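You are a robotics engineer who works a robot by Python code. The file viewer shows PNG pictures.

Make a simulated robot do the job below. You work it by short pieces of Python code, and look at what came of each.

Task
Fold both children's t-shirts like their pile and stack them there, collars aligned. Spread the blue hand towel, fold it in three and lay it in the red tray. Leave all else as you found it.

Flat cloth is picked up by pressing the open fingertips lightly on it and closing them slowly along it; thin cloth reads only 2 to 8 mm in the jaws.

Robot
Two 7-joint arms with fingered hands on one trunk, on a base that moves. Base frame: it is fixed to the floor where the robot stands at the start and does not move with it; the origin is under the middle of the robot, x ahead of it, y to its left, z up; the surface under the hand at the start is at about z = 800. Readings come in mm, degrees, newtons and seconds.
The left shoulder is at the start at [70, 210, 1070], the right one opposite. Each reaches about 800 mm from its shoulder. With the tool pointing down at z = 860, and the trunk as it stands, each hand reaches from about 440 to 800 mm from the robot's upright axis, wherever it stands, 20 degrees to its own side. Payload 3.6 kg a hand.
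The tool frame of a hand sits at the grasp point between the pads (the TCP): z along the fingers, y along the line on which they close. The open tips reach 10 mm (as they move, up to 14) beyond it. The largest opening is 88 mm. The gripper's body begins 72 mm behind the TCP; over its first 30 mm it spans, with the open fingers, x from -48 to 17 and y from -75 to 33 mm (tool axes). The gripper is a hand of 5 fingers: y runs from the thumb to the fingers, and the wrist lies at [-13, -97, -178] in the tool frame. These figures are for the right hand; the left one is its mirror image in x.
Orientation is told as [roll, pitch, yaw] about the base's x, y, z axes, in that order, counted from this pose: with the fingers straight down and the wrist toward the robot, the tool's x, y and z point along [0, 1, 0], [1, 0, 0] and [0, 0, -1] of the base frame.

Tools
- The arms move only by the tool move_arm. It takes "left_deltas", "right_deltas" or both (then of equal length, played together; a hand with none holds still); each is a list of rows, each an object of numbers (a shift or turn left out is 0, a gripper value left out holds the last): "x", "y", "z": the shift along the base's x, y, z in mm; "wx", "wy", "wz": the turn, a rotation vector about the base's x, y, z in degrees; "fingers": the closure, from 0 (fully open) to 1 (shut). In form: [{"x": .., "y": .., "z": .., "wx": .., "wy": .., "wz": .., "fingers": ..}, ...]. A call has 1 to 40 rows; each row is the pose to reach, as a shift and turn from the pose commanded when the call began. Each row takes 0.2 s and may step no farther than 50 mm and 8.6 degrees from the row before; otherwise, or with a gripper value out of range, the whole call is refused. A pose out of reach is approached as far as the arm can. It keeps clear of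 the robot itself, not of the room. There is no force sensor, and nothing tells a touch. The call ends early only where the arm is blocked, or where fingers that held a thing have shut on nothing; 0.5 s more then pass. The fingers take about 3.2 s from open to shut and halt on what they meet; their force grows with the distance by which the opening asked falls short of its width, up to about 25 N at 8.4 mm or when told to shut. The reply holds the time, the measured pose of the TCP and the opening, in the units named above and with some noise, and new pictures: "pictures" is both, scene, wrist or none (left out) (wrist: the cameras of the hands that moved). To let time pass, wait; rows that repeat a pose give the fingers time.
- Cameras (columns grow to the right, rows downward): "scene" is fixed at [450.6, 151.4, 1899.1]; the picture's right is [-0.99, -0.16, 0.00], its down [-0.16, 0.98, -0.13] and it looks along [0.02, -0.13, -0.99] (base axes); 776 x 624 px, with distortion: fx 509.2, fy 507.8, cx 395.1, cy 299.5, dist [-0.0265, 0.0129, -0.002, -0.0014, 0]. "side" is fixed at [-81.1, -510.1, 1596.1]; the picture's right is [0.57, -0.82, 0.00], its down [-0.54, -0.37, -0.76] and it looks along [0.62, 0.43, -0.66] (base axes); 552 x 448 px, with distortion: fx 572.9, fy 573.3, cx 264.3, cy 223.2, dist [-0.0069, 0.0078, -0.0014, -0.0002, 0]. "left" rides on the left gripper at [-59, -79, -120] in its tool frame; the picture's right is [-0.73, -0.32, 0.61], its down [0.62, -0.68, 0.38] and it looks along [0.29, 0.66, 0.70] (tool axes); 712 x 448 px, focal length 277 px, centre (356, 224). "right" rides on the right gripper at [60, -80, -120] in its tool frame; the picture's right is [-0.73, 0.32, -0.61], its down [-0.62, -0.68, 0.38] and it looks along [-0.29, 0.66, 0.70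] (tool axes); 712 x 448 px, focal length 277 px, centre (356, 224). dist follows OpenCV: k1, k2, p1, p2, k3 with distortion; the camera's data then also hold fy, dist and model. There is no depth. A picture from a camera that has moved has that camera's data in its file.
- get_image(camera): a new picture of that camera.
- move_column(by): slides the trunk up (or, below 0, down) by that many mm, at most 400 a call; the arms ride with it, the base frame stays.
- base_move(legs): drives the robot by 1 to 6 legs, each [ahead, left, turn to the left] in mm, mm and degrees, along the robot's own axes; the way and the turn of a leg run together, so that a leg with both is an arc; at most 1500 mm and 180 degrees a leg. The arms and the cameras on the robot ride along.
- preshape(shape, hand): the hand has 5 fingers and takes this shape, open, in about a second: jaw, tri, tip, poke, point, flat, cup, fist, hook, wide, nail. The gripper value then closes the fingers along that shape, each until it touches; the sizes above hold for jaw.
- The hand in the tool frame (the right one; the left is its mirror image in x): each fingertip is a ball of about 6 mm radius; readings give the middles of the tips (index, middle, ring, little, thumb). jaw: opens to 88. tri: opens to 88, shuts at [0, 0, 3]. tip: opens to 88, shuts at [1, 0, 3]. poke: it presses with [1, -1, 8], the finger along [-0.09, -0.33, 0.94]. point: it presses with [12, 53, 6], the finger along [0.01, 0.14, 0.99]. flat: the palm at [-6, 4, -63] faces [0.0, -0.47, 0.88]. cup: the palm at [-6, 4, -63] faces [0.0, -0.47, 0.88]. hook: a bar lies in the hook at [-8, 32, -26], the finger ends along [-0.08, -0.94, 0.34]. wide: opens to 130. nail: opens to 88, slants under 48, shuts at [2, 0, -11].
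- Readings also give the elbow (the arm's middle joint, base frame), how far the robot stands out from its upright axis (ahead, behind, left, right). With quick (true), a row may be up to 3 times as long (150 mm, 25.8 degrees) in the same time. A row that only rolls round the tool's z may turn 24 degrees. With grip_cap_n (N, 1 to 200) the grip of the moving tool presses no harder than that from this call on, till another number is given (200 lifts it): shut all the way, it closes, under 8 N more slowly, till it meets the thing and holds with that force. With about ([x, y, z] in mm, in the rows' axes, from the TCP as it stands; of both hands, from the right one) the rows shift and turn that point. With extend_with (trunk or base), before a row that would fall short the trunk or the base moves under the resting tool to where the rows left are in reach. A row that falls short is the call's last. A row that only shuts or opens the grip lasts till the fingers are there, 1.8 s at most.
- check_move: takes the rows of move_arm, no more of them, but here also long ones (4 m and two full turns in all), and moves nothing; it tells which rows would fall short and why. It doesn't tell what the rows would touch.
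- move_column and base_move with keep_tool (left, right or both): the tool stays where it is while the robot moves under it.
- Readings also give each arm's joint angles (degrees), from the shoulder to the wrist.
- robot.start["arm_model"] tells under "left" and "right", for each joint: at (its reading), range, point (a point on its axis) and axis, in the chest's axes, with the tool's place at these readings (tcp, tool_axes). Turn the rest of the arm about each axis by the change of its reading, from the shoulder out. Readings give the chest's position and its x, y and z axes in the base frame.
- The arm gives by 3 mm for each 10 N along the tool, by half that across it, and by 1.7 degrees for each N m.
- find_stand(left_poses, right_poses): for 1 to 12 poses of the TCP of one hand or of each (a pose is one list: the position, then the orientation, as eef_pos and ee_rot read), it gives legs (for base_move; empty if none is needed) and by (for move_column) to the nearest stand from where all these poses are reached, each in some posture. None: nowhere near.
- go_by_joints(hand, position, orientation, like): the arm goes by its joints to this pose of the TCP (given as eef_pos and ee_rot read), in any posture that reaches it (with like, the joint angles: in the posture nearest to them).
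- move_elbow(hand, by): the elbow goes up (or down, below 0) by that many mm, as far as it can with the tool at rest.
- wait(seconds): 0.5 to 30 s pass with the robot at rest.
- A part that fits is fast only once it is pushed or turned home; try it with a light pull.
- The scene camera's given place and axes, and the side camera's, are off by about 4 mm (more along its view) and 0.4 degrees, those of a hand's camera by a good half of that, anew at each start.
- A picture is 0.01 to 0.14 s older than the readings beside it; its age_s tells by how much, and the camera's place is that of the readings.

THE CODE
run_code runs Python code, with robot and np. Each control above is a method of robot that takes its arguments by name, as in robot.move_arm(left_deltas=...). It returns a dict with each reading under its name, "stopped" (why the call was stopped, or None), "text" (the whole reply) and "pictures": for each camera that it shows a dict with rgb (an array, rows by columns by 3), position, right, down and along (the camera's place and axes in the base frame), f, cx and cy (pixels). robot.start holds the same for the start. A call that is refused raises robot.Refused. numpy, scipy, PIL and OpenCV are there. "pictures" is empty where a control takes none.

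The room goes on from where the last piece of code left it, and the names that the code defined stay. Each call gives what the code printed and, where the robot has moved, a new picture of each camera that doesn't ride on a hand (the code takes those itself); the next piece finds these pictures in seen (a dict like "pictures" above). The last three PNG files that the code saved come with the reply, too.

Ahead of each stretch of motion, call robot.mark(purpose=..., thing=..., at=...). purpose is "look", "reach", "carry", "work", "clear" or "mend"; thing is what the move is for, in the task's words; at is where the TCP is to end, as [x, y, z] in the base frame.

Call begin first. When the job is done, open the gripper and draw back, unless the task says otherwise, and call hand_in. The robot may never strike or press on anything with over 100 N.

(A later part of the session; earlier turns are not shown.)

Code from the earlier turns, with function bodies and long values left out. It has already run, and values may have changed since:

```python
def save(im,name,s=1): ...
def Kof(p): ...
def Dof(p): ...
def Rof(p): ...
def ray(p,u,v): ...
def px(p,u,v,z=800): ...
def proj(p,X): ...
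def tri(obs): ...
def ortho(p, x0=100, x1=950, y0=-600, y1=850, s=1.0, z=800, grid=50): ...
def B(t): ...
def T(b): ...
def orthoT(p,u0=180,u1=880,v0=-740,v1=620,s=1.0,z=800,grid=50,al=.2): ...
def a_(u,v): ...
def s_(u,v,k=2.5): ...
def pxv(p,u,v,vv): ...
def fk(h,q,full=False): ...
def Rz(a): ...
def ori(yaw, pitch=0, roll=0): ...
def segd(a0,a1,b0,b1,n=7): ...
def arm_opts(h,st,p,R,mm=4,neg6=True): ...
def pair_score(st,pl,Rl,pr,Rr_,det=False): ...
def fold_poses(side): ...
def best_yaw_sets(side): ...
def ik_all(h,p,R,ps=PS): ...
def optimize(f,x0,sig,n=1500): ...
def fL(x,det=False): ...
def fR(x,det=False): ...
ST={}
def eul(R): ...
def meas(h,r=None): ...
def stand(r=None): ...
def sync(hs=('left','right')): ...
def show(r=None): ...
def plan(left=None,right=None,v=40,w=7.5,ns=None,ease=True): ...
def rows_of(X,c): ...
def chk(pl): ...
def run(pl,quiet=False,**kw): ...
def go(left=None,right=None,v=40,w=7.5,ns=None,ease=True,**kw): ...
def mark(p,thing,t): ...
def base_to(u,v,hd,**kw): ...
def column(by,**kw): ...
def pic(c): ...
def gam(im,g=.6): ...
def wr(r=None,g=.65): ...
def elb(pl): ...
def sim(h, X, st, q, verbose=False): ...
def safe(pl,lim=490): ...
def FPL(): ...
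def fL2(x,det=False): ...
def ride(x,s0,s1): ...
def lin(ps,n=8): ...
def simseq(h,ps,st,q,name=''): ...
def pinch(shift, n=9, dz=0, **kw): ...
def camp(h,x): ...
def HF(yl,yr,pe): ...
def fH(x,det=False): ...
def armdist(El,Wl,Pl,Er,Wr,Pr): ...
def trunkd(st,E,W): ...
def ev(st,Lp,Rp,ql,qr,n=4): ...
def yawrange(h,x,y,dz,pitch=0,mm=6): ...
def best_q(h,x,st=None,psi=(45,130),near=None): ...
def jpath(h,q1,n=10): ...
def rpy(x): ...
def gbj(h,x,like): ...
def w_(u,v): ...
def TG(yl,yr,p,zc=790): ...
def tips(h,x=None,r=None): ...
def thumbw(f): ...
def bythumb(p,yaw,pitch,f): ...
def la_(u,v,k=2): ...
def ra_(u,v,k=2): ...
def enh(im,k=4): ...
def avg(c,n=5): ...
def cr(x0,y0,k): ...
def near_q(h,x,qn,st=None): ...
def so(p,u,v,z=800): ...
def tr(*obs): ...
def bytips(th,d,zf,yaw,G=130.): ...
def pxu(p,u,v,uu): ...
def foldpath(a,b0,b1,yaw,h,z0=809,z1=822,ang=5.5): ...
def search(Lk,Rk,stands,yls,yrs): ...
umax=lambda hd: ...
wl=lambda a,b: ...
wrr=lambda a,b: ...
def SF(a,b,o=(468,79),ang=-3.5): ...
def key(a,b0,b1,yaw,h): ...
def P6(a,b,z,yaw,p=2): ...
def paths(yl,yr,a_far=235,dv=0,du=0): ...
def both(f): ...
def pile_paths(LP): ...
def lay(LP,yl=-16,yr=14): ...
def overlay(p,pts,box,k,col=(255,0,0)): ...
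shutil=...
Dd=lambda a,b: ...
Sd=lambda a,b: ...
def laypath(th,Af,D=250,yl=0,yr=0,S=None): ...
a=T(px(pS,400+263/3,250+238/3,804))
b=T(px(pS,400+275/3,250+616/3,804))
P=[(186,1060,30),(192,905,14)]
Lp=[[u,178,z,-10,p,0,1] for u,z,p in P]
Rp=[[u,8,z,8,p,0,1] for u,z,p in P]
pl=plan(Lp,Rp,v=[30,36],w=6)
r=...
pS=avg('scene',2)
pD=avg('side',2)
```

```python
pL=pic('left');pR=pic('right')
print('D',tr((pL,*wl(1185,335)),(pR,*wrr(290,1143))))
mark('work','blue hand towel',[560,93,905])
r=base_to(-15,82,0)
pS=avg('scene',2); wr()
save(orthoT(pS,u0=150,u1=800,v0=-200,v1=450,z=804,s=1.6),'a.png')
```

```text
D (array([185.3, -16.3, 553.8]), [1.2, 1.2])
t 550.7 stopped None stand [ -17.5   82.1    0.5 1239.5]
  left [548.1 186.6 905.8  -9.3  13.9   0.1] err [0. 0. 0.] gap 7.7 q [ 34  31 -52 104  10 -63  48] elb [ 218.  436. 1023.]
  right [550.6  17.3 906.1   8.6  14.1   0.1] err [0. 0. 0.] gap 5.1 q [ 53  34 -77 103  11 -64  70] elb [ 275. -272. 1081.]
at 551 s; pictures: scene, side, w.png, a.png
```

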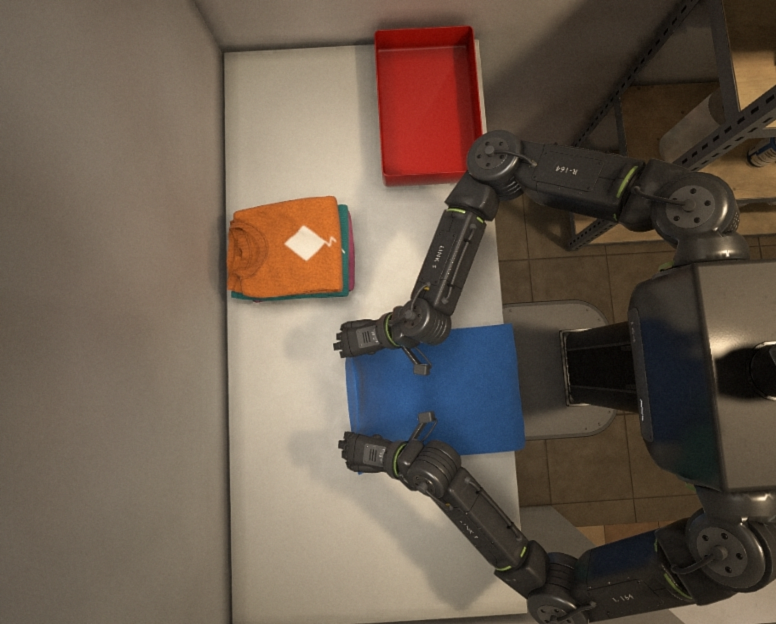

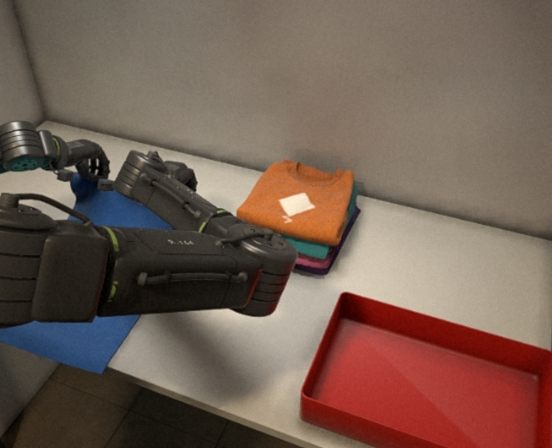

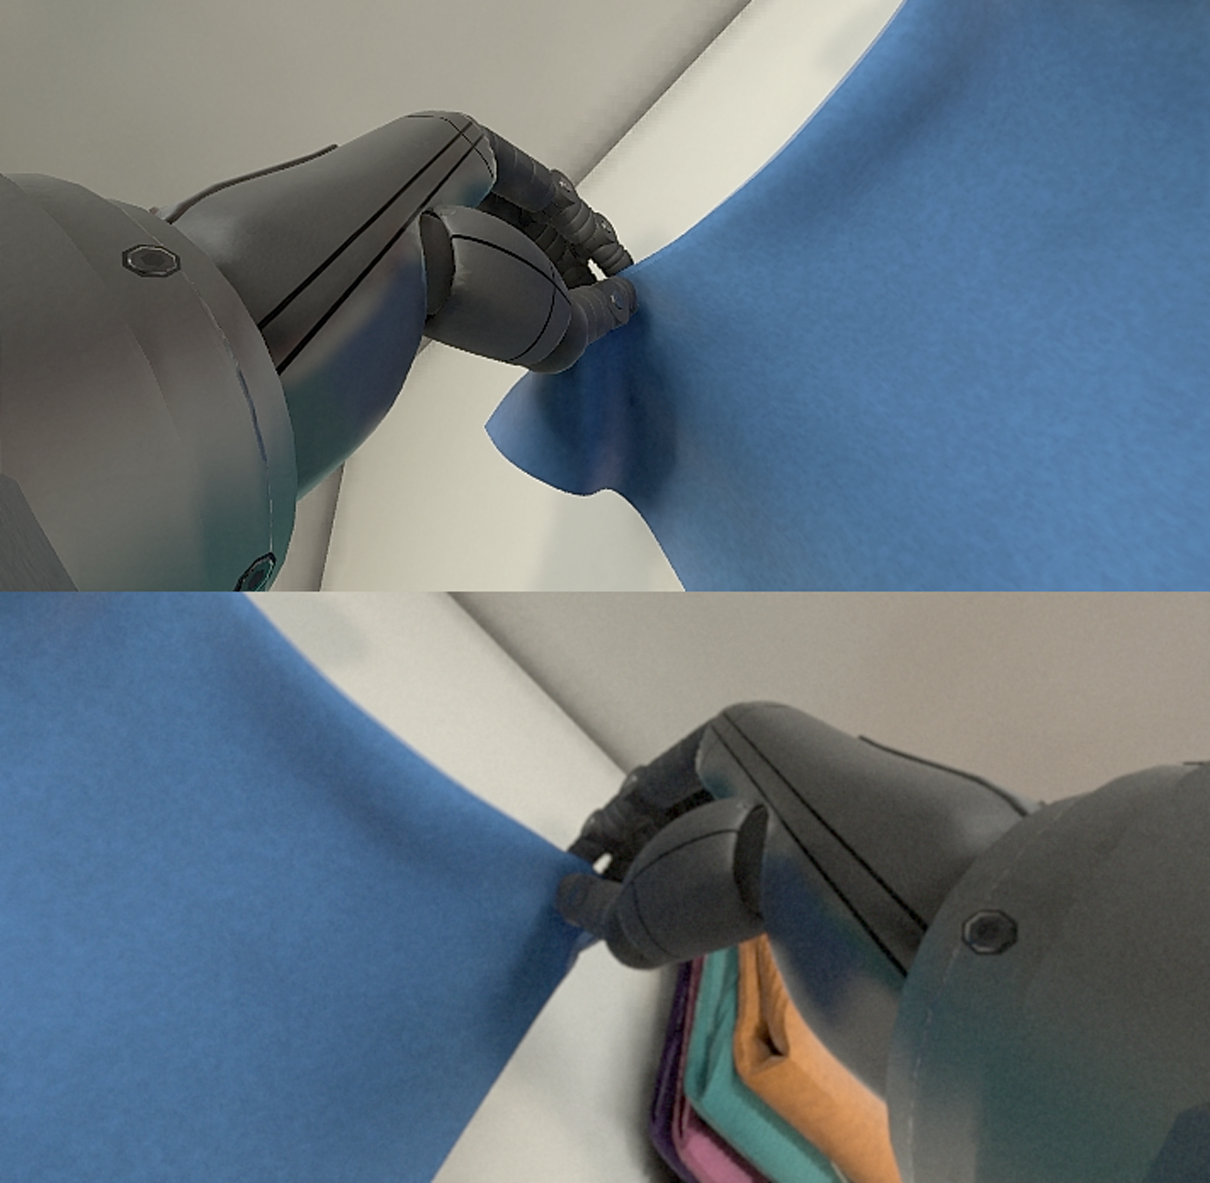

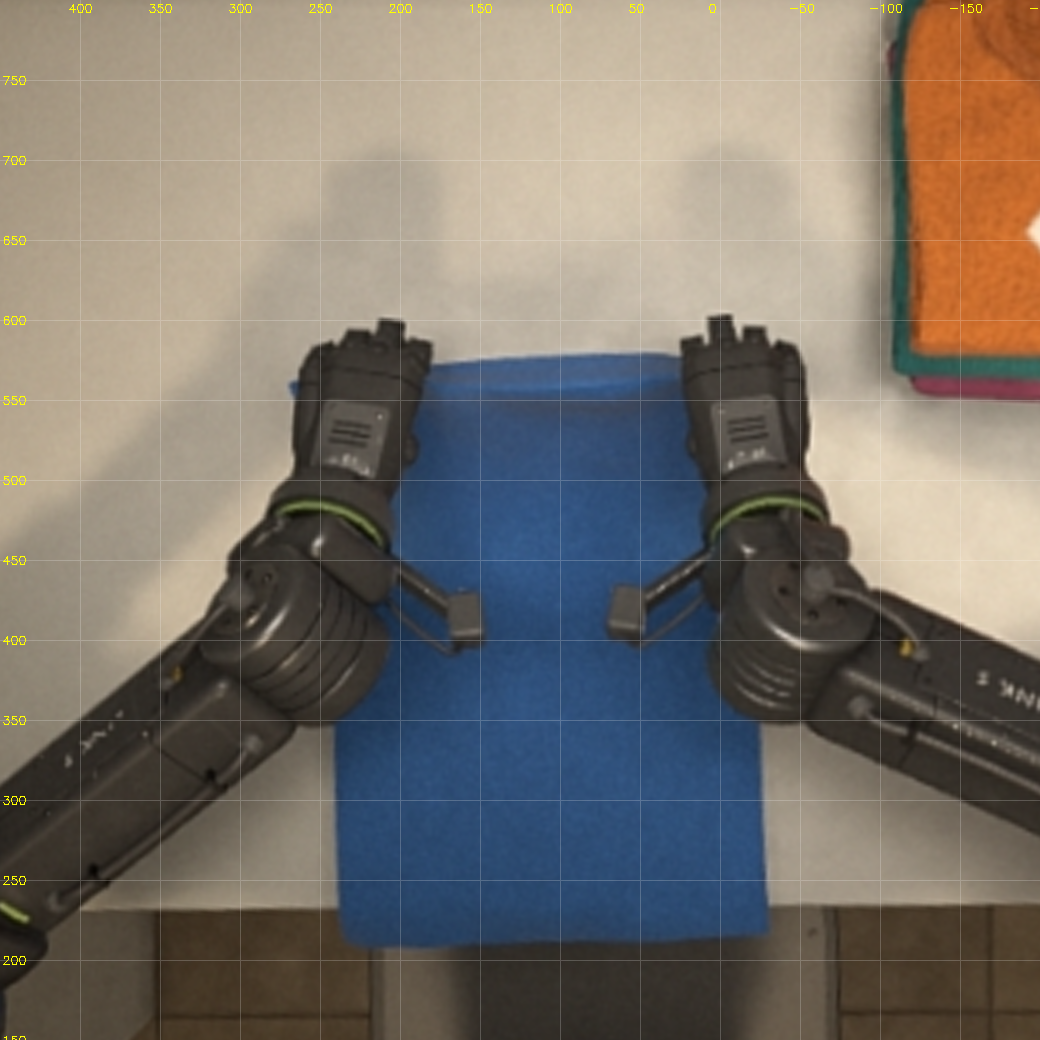

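```python
P=[(610,875,6),(629,842,3),(631,821,2)]
Lp=[[u+4,188,z,-9,p,0,1] for u,z,p in P]; Rp=[[u,17,z,8,p,0,1] for u,z,p in P]
Lp+=[[646,187,819,-9,2,0,.84],[656,186,822,-9,2,0,.72],[652,192,862,-9,3,0,.72]]
Rp+=[[642,18,819,8,2,0,.84],[652,19,822,8,2,0,.72],[648,19,862,8,3,0,.72]]
pl=plan(Lp,Rp,v=[24,18,10,8,8,22],w=6)
if safe(pl):
    mark('work','blue hand towel',[631,102,821])
    r=run(pl,pictures='wrist')
pS=avg('scene',3); wr()
save(orthoT(pS,u0=150,u1=800,v0=-200,v1=450,z=804,s=1.6),'a.png')
```

```text
left margin 19.0 elbow v 335.0 431.0 z 1032.0 wrist u/v 556.0 215.0 221.0 q [ 52.  17. -56.  60.  29. -52.  31.]
right margin 19.0 elbow v -263.0 -159.0 z 1080.0 wrist u/v 551.0 -15.0 -8.0 q [ 61.  17. -77.  60.  35. -49.  48.]
check: 15 rows; every row is in reach
t 554.5 stopped None stand [ -17.4   82.2    0.5 1239.7]
  left [653.9 192.6 860.7  -9.    3.    0.2] err [ 1.9  0.6 -1.3] gap 35.2 q [ 49  16 -52  63  26 -54  30] elb [ 290.  360. 1057.]
  right [649.6  19.  860.5   7.9   2.9   0.1] err [ 1.6 -0.  -1.5] gap 36.5 q [ 60  17 -77  62  33 -50  50] elb [ 321. -188. 1097.]
at 555 s; pictures: scene, side, w.png, a.png
```

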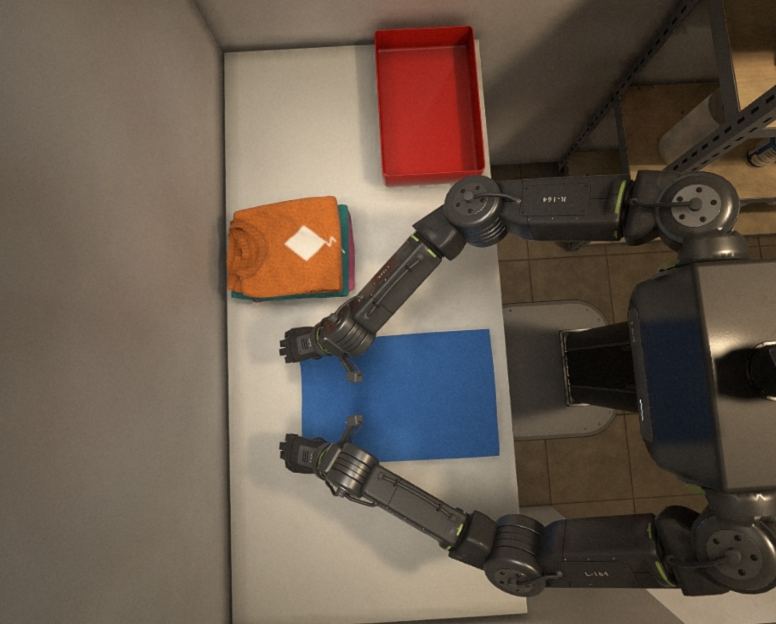

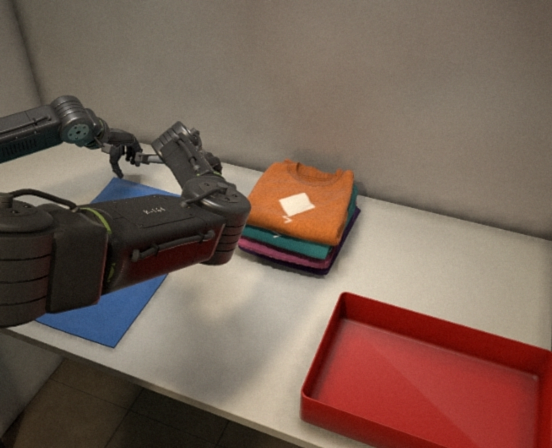

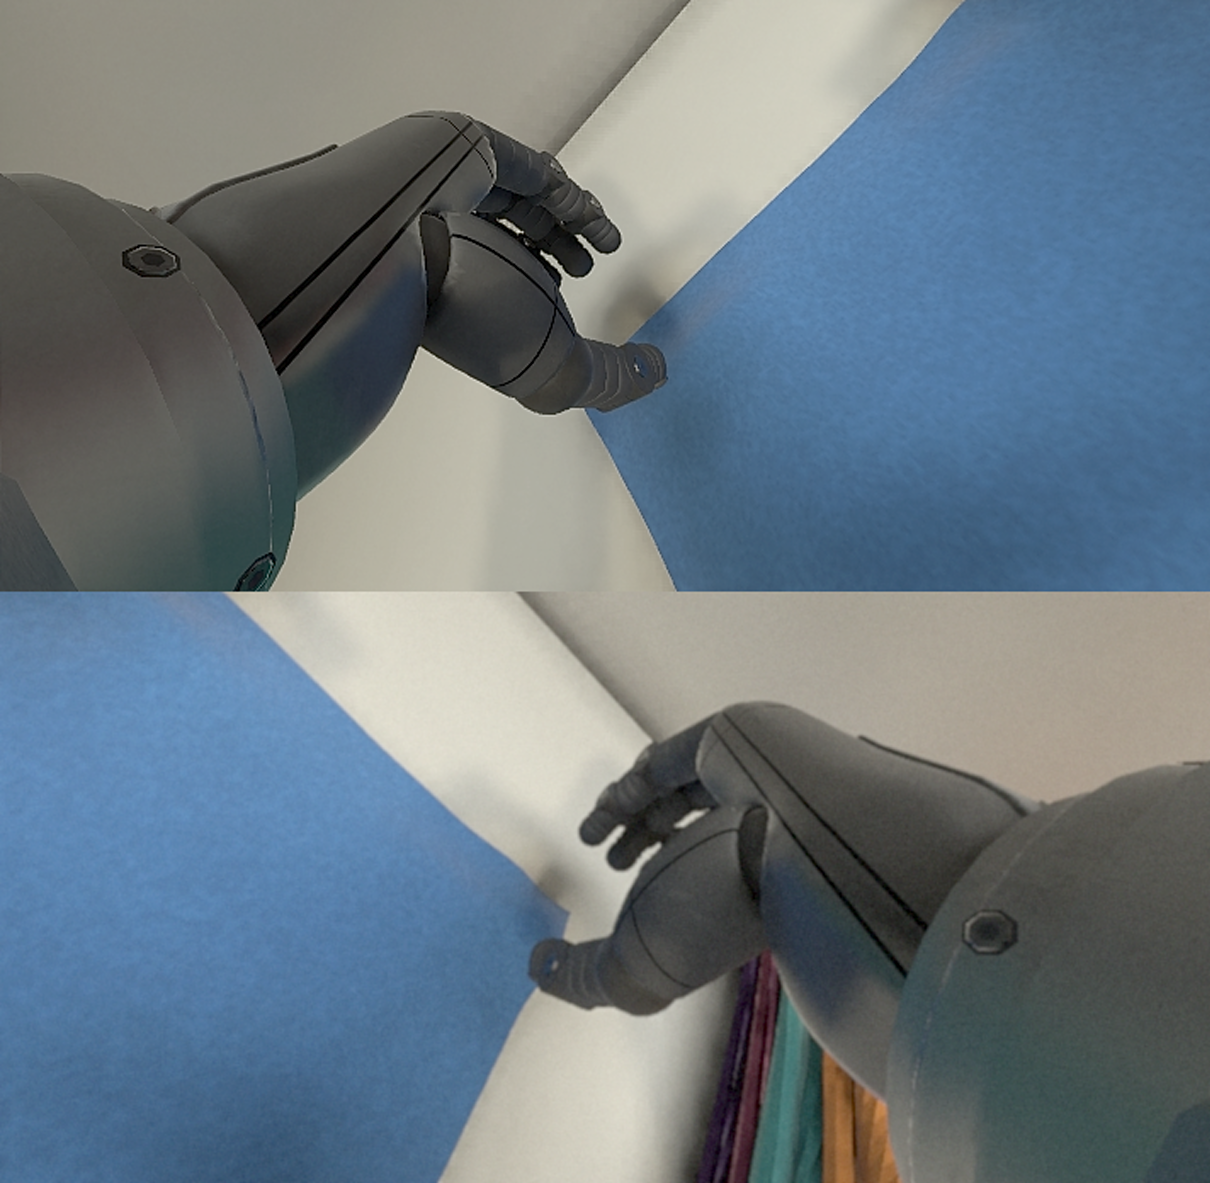

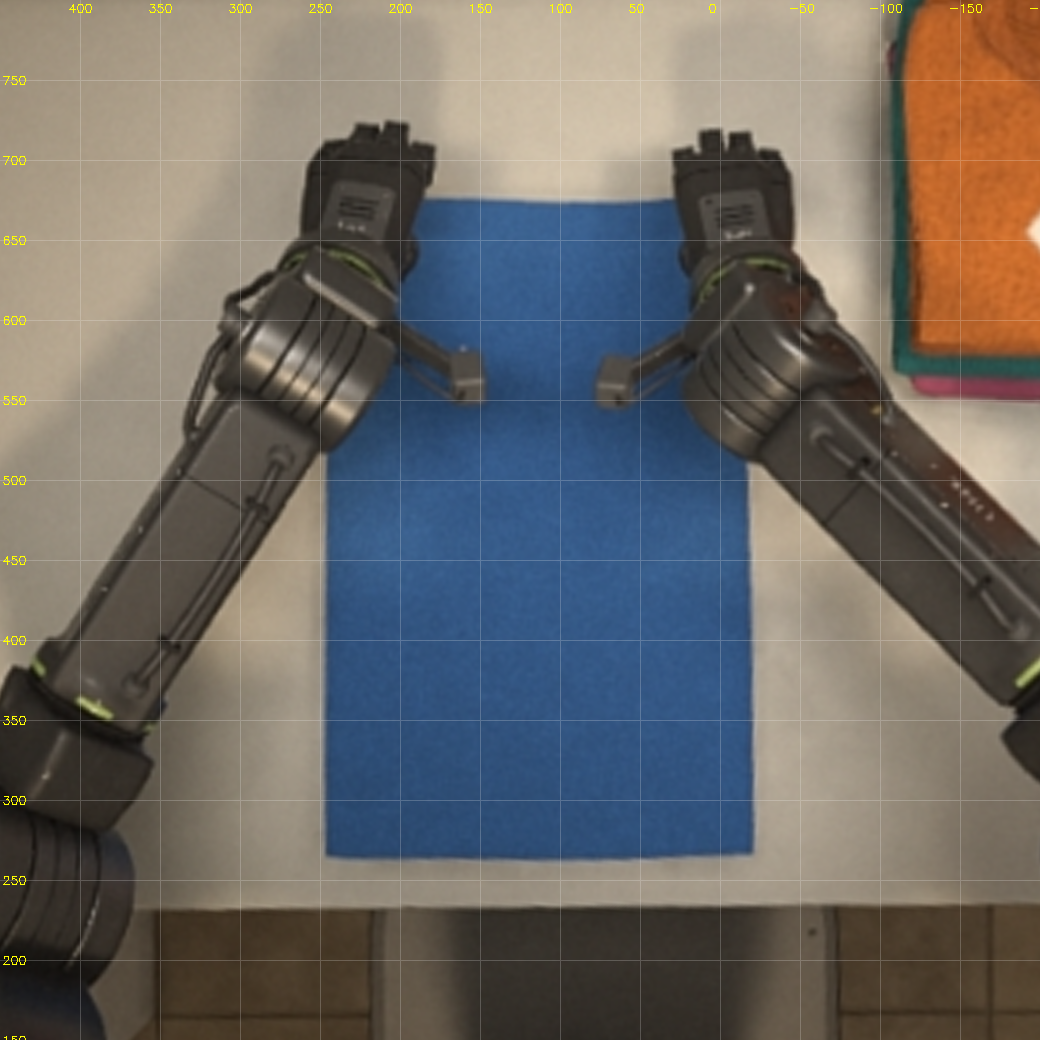

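```python
ql=np.array(ST['r']['left_joint angles']); qr=np.array(ST['r']['right_joint angles'])
F1=[(291,850,2),(291,809,2),(306,809,2),(335,872,4),(400,900,4),(455,860,2),(474,826,0),(525,826,0),(530,870,4)]
F2=[(648,850,2),(648,809,2),(632,809,2),(605,872,2),(535,905,2),(478,870,2),(455,834,2),(400,834,2),(400,860,4)]
for F,us in ((F1,(-140,-160,-180)),(F2,(-20,-40,-55))):
  for u0 in us:
    for z in (1240,1200):
     for v0 in (90,):
      for y in (10,18):
        e=ev(np.array([u0,v0,0,z],float),[[u,222,zz,-y,p,0] for u,zz,p in F],[[u,4,zz,y,p,0] for u,zz,p in F],ql,qr,n=2); print(u0,z,y,e if e is None else (round(e[0],1),e[1]))
```

```text
-140 1240 10 (np.float64(4.4), {'ml': 10, 'mr': 9, 'wall': 13, 'arm': 171, 'trunk': 113, 'low': 112})
-140 1240 18 (np.float64(-0.8), {'ml': 16, 'mr': 15, 'wall': -2, 'arm': 196, 'trunk': 127, 'low': 127})
-140 1200 10 (np.float64(-1.1), {'ml': 5, 'mr': 4, 'wall': -3, 'arm': 171, 'trunk': 125, 'low': 97})
-140 1200 18 (np.float64(-2.7), {'ml': 10, 'mr': 10, 'wall': -7, 'arm': 196, 'trunk': 131, 'low': 97})
-160 1240 10 (np.float64(6.4), {'ml': 11, 'mr': 11, 'wall': 19, 'arm': 171, 'trunk': 126, 'low': 112})
-160 1240 18 (np.float64(1.1), {'ml': 17, 'mr': 15, 'wall': 3, 'arm': 196, 'trunk': 139, 'low': 127})
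-160 1200 10 (np.float64(4.8), {'ml': 5, 'mr': 6, 'wall': 14, 'arm': 171, 'trunk': 130, 'low': 81})
-160 1200 18 (np.float64(-0.8), {'ml': 11, 'mr': 14, 'wall': -2, 'arm': 196, 'trunk': 143, 'low': 98})
-180 1240 10 None
-180 1240 18 None
-180 1200 10 (np.float64(6.3), {'ml': 6, 'mr': 8, 'wall': 20, 'arm': 171, 'trunk': 141, 'low': 82})
-180 1200 18 (np.float64(1.2), {'ml': 12, 'mr': 13, 'wall': 3, 'arm': 196, 'trunk': 156, 'low': 99})
-20 1240 10 (np.float64(2.4), {'ml': 9, 'mr': 7, 'wall': 7, 'arm': 173, 'trunk': 109, 'low': 117})
-20 1240 18 (np.float64(1.2), {'ml': 13, 'mr': 14, 'wall': 3, 'arm': 200, 'trunk': 115, 'low': 117})
-20 1200 10 (np.float64(1.1), {'ml': 3, 'mr': 2, 'wall': 3, 'arm': 173, 'trunk': 114, 'low': 86})
-20 1200 18 (np.float64(-0.3), {'ml': 7, 'mr': 9, 'wall': 0, 'arm': 200, 'trunk': 120, 'low': 86})
-40 1240 10 (np.float64(8.9), {'ml': 9, 'mr': 9, 'wall': 26, 'arm': 173, 'trunk': 112, 'low': 102})
-40 1240 18 (np.float64(7.9), {'ml': 12, 'mr': 12, 'wall': 23, 'arm': 200, 'trunk': 119, 'low': 102})
-40 1200 10 (np.float64(3.2), {'ml': 3, 'mr': 4, 'wall': 23, 'arm': 173, 'trunk': 117, 'low': 69})
-40 1200 18 (np.float64(6.5), {'ml': 6, 'mr': 11, 'wall': 19, 'arm': 200, 'trunk': 124, 'low': 69})
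-55 1240 10 None
-55 1240 18 None
-55 1200 10 (np.float64(4.0), {'ml': 3, 'mr': 5, 'wall': 27, 'arm': 173, 'trunk': 127, 'low': 70})
-55 1200 18 (np.float64(2.8), {'ml': 10, 'mr': 10, 'wall': 8, 'arm': 200, 'trunk': 141, 'low': 87})
at 555 s; pictures: none, as the robot has not moved
```

```python
mark('reach','blue hand towel',[291,113,810])
r=base_to(-160,76,0)
pS=avg('scene',3); save(orthoT(pS,u0=200,u1=750,v0=-150,v1=400,z=804,s=1.8),'b.png')
Lp=[[330,218,862,-12,5,0,.745],[291,221,832,-12,2,0,.745]]; Rp=[[330,6,862,12,5,0,.745],[293,5,832,12,2,0,.745]]
pl=plan(Lp,Rp,v=[42,22],w=7)
if safe(pl):
    r=run(pl,pictures='wrist')
pL=pic('left');pR=avg('right',2)
XL=[291,221,809.8,-12,1,0,.745]; XR=[293,5,809.8,12,1.5,0,.745]
tl=tips('left',XL[:6]); tr_=tips('right',XR[:6]); print(tl,tr_)
pts=[[*t[:2],804] for t in np.vstack([tl[[0,1,2,4]],tr_[[0,1,2,4]]])]
save(np.hstack([overlay(pL,pts,(300,150,560,420),3),overlay(pR,pts,(152,150,412,420),3)]),'a.png')
```

```text
t 556.7 stopped None stand [-165.2   78.6   -0.1 1239.7]
  left [507.8 180.3 860.8  -9.6   3.    0.1] err [0. 0. 0.] gap 35.2 q [ 49  16 -52  62  26 -54  30] elb [ 146.  350. 1057.]
  right [502.    7.3 860.5   7.4   2.9   0.1] err [0. 0. 0.] gap 36.5 q [ 60  17 -77  62  34 -50  50] elb [ 170. -197. 1097.]
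left margin 15.0 elbow v 366.0 456.0 z 993.0 wrist u/v 378.0 217.0 255.0 q [ 12.  36. -41. 114.  13. -66.  38.]
right margin 14.0 elbow v -297.0 -213.0 z 1059.0 wrist u/v 372.0 -30.0 -21.0 q [ 45.  38. -83. 111.  13. -66.  71.]
check: 8 rows; every row is in reach
t 558.9 stopped None stand [-165.2   78.5   -0.1 1240.3]
  left [290.6 221.4 832.1 -11.8   2.    0.1] err [-0.4  0.4  0.1] gap 33.0 q [ 19  43 -51 115  13 -64  48] elb [   3.  479. 1019.]
  right [291.8   4.8 832.3  11.9   2.2  -0.1] err [-1.2 -0.2  0.3] gap 35.0 q [ 43  38 -81 112  12 -68  70] elb [  86. -299. 1054.]
[[312.  211.7 805.7]
 [314.5 224.7 807.4]
 [318.9 239.3 810.6]
 [322.6 250.9 819.7]
 [268.5 225.3 806.7]] [[314.1  14.6 807.4]
 [317.4   1.  807.6]
 [320.9 -12.4 810. ]
 [324.6 -25.  820.3]
 [271.2  -0.6 806.8]]
at 559 s; pictures: scene, side, b.png, a.png
```

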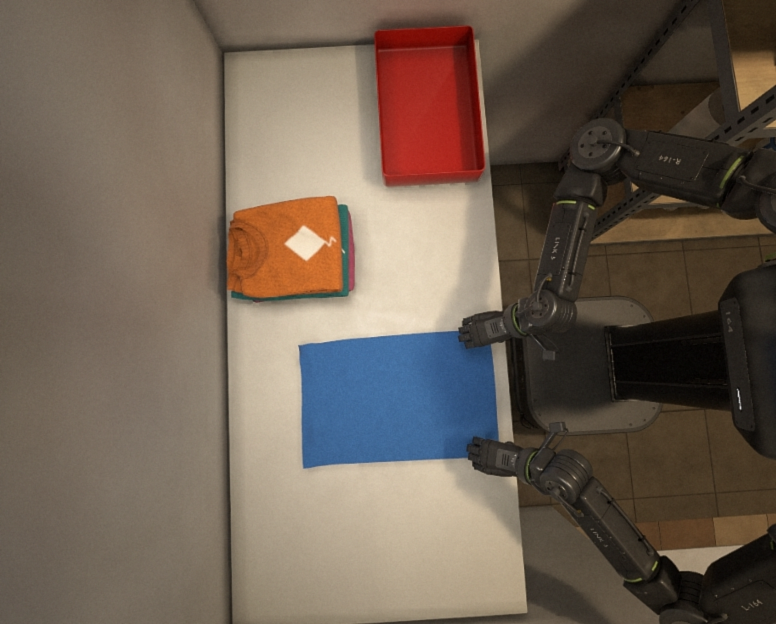

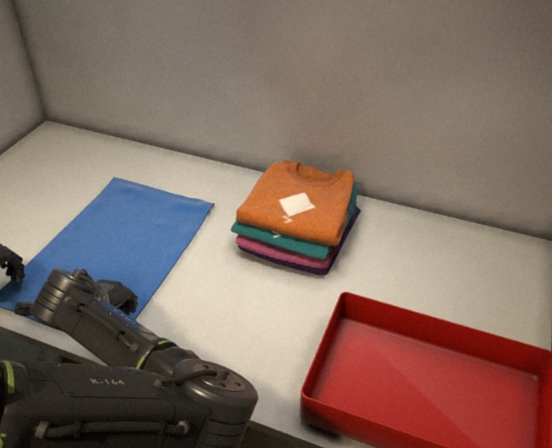

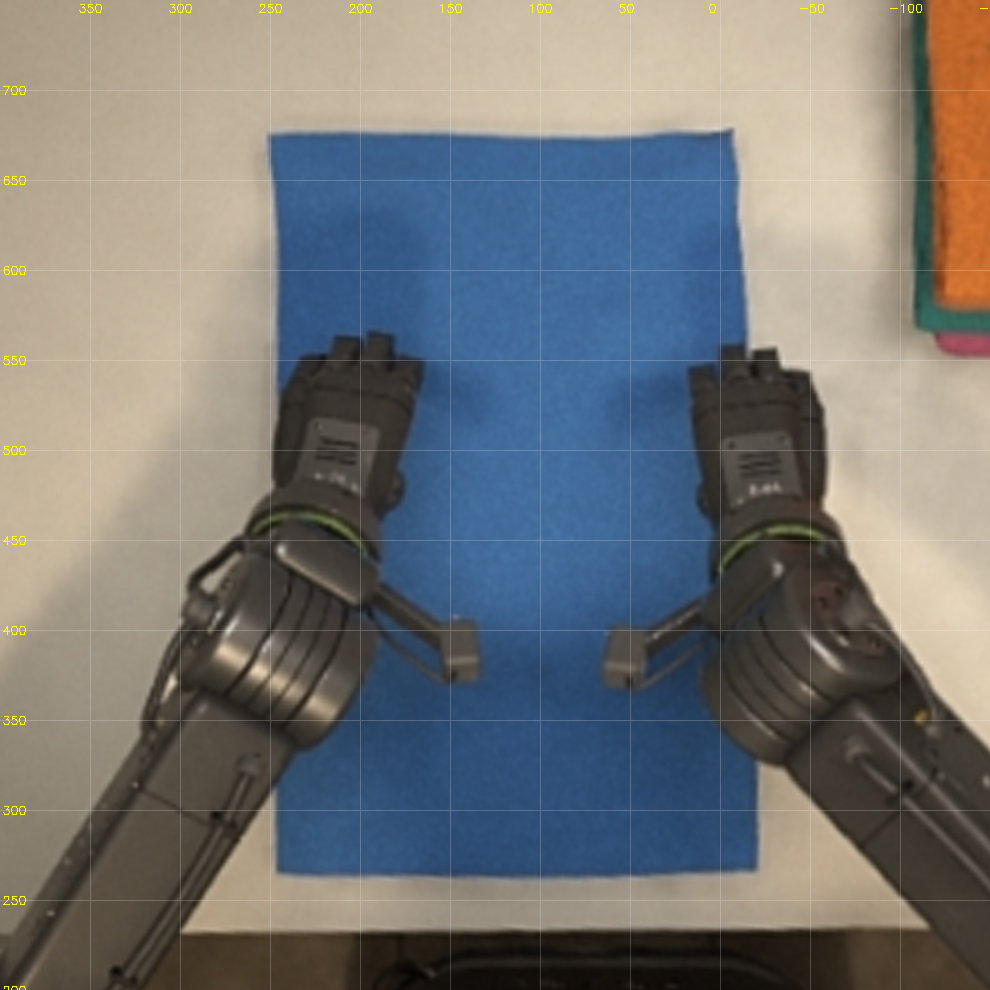

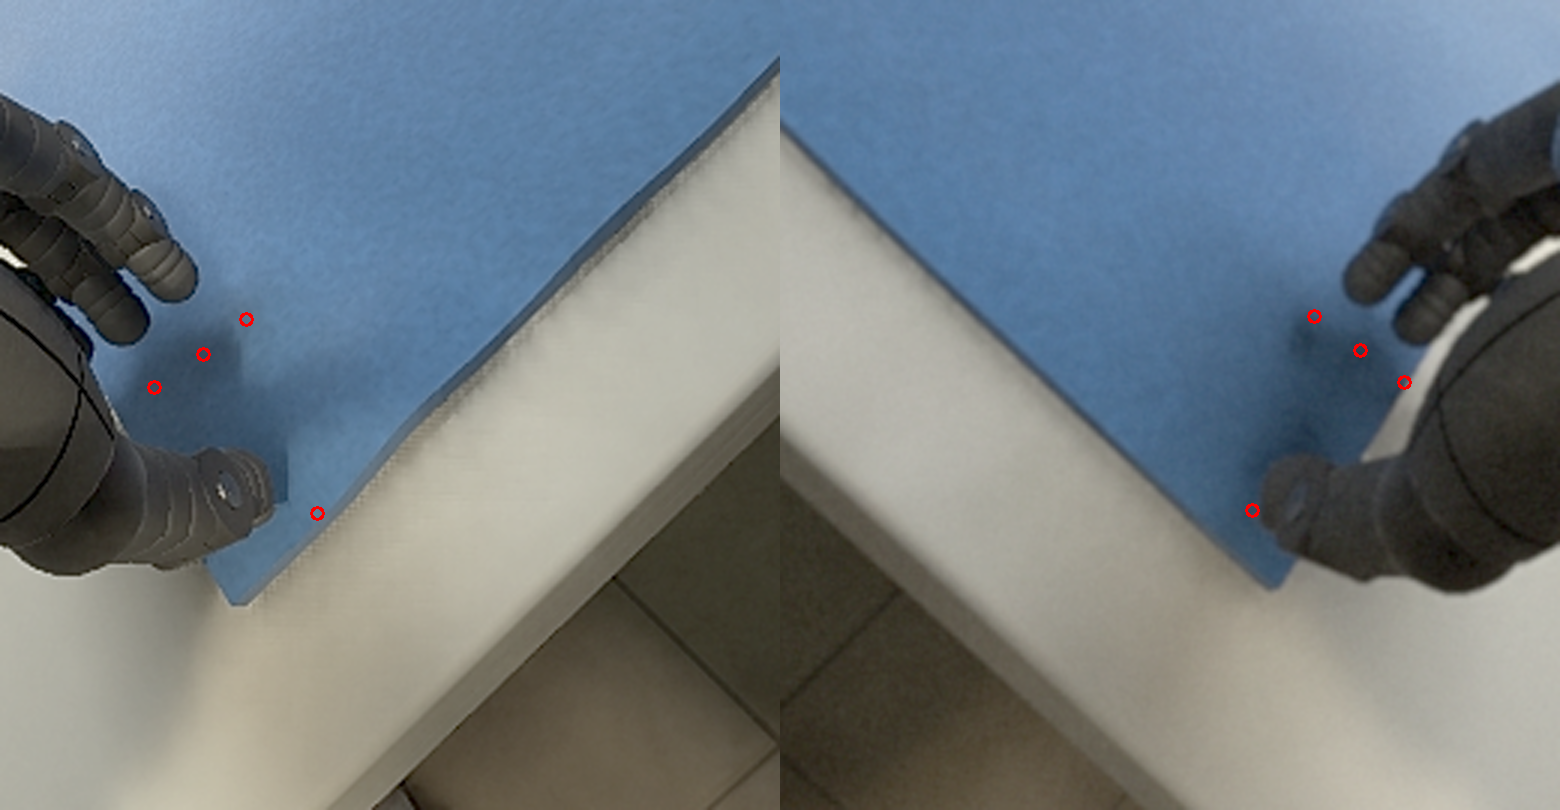

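```python
XL=[293,221,809.8,-12,1.5,0,.745]; XR=[290.8,5,809.8,12,1.5,0,.745]
r=go([XL],[XR],v=8)
mark('work','blue hand towel',[476,113,824])
r=pinch(dict(left=17,right=17),n=8,grip_cap_n=15)
if min(r['left_finger_gap'],r['right_finger_gap'])>4:
    P=[(317,840,3),(350,872,4),(400,886,3),(447,866,1),(469,840,0),(475,825,0)]
    Lp=[[u+1,217.5,z,-12,p,0,1] for u,z,p in P]; Rp=[[u-1,8.5,z,12,p,0,1] for u,z,p in P]
    pl=plan(Lp,Rp,v=[14,20,22,22,16,10],w=6)
    if safe(pl): r=run(pl,pictures='wrist')
pS=avg('scene',3); wr(); save(orthoT(pS,u0=250,u1=750,v0=-150,v1=400,z=808,s=1.8),'a.png')
```

```text
t 560.3 stopped None stand [-165.2   78.5   -0.1 1240.3]
  left [292.  221.4 812.4 -11.8   1.4  -0. ] err [-1.   0.4  2.6] gap 33.0 q [ 19  41 -52 112  12 -61  48] elb [   2.  473. 1014.]
  right [289.9   5.4 812.3  11.9   1.7   0. ] err [-0.9  0.4  2.5] gap 34.8 q [ 42  37 -83 109  10 -65  72] elb [  85. -293. 1049.]
t 563.1 stopped None stand [-165.2   78.5    0.  1240.1]
  left [308.4 217.2 811.8 -11.8   1.4  -0.1] err [-1.3 -0.3  2. ] gap 8.1 q [ 21  39 -52 108  14 -61  46] elb [  13.  465. 1012.]
  right [306.3   9.  812.5  12.    1.8   0.1] err [-1.1  0.5  2.7] gap 7.5 q [ 44  35 -82 106  12 -64  70] elb [  92. -287. 1050.]
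left [[-5.4, 9.2, 1.8], [9.4, 8.6, 2.8], [23.1, 5.0, 0.4], [36.8, 5.7, -9.8], [-1.8, -3.8, -0.1]]
right [[3.4, 9.9, 2.6], [-9.4, 9.9, 2.8], [-22.9, 4.8, 0.6], [-35.1, 5.8, -9.7], [1.5, -4.1, -0.1]]
left margin 15.0 elbow v 379.0 462.0 z 1005.0 wrist u/v 384.0 250.0 253.0 q [ 46.  21. -53.  64.  32. -51.  24.]
right margin 15.0 elbow v -290.0 -196.0 z 1055.0 wrist u/v 382.0 -27.0 -24.0 q [ 57.  18. -77.  61.  37. -47.  43.]
check: 14 rows; every row is in reach
t 566.4 stopped None stand [-165.2   78.5   -0.1 1239.7]
  left [476.1 217.4 825.9 -11.9   0.2  -0.1] err [ 0.1 -0.1  0.9] gap 7.7 q [ 44  22 -51  67  31 -52  25] elb [ 121.  383. 1042.]
  right [473.7   8.6 825.2  12.1   0.2  -0.1] err [-0.3  0.1  0.2] gap 6.4 q [ 57  19 -77  64  35 -48  45] elb [ 160. -204. 1081.]
at 566 s; pictures: scene, side, w.png, a.png
```

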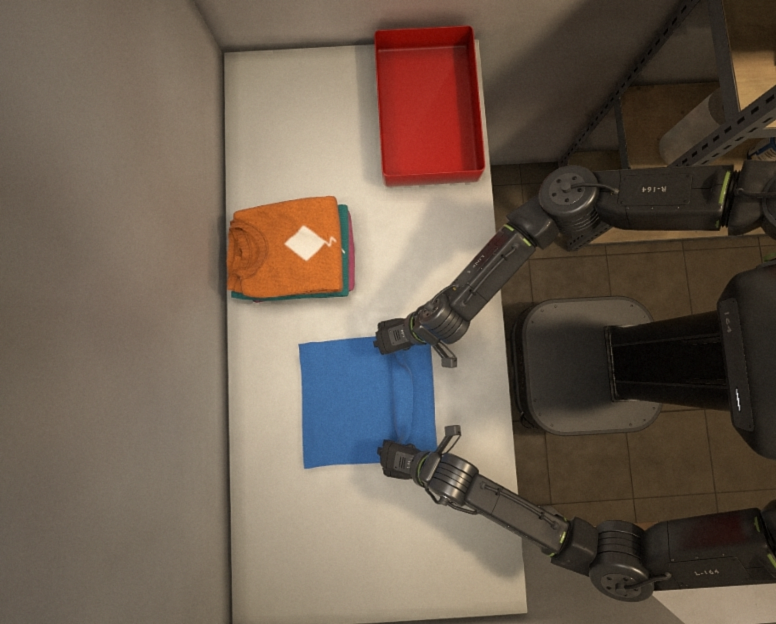

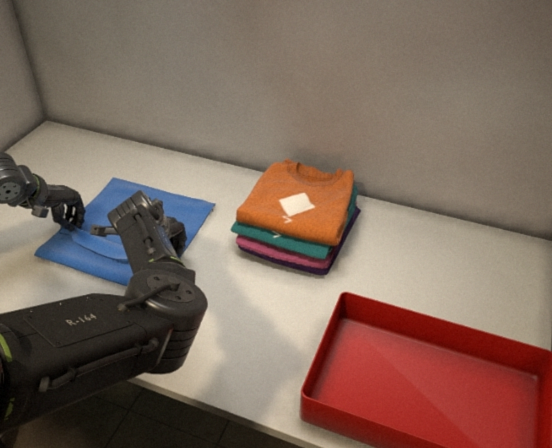

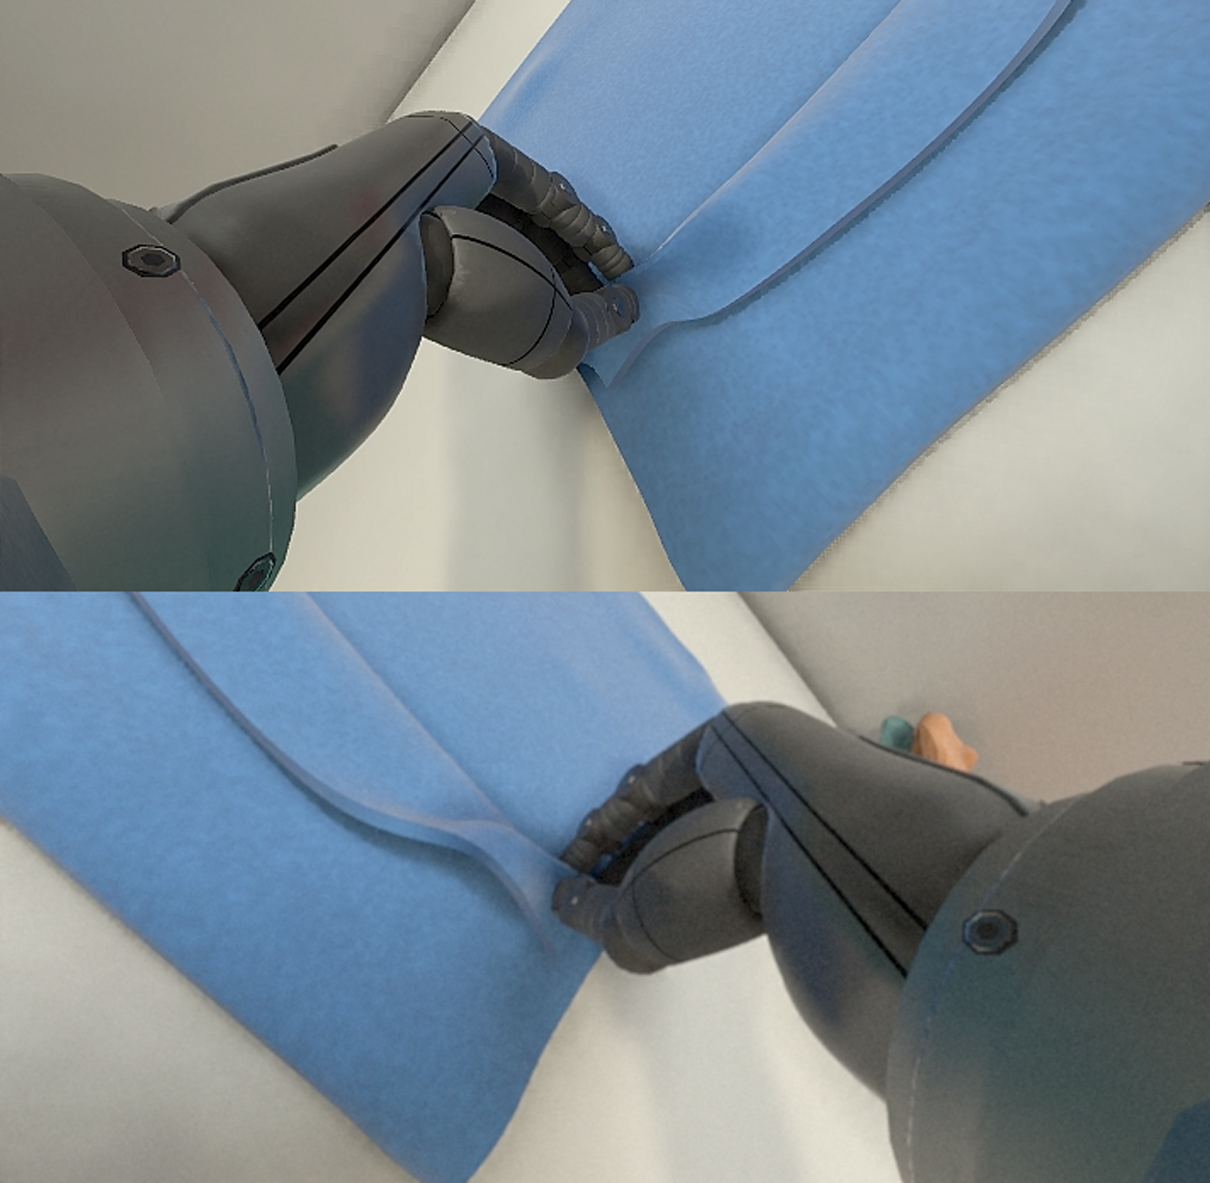

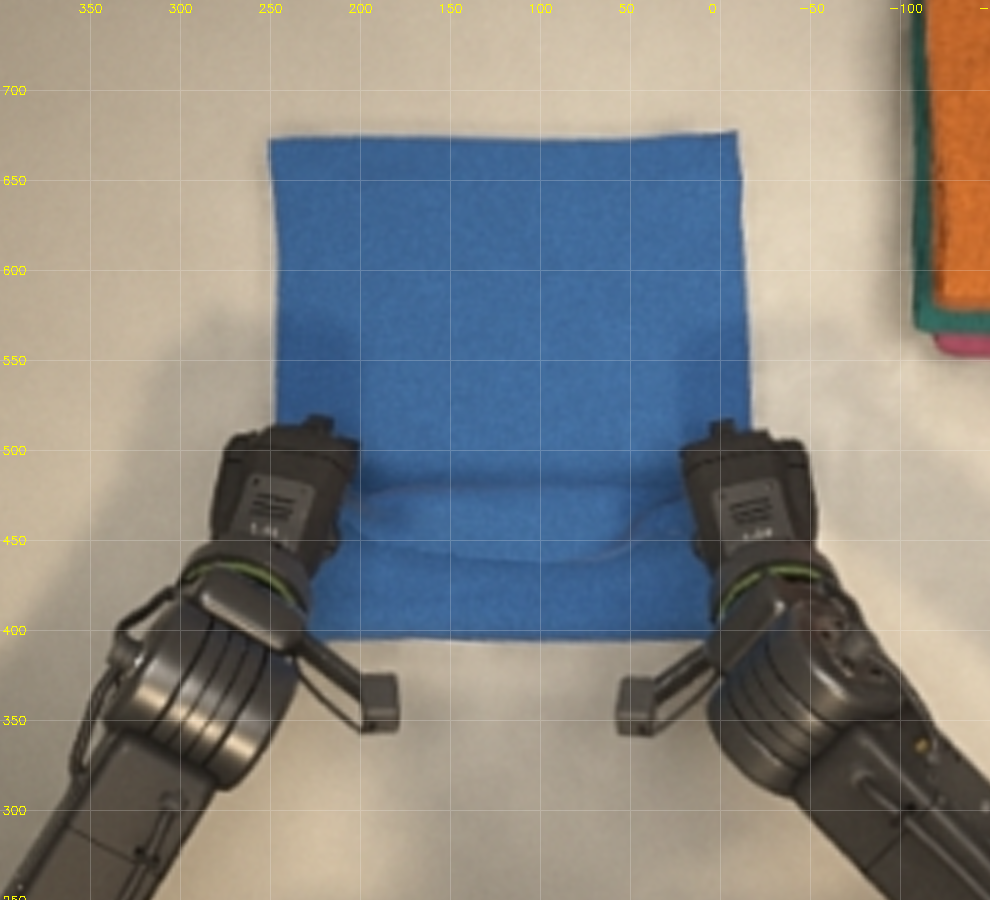

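```python
P=[(479,825,1),(484,826,.86),(494,826,.745),(520,824,.745)]
Lp=[[u+1,217.5,z,-12,0,0,f] for u,z,f in P]; Rp=[[u-1,8.5,z,12,0,0,f] for u,z,f in P]
pl=plan(Lp,Rp,v=[8,8,8,12],w=6)
if safe(pl): r=run(pl,pictures='wrist')
pS=avg('scene',3); wr(); save(orthoT(pS,u0=250,u1=750,v0=-150,v1=400,z=808,s=1.8),'a.png')
```

```text
left margin 19.0 elbow v 335.0 377.0 z 1049.0 wrist u/v 429.0 250.0 250.0 q [ 54.  13. -55.  42.  40. -43.  14.]
right margin 15.0 elbow v -192.0 -139.0 z 1084.0 wrist u/v 427.0 -24.0 -24.0 q [ 62.   7. -77.  36.  48. -39.  28.]
check: 8 rows; every row is in reach
t 568.8 stopped None stand [-165.2   78.5   -0.1 1239.7]
  left [521.  217.8 823.8 -12.   -0.    0.2] err [ 0.   0.3 -0.2] gap 32.3 q [ 51  14 -51  47  36 -46  15] elb [ 154.  341. 1065.]
  right [518.7   8.5 823.9  12.1   0.1  -0.1] err [-0.3 -0.  -0.1] gap 31.7 q [ 60   9 -75  42  44 -41  32] elb [ 176. -153. 1094.]
at 569 s; pictures: scene, side, w.png, a.png
```

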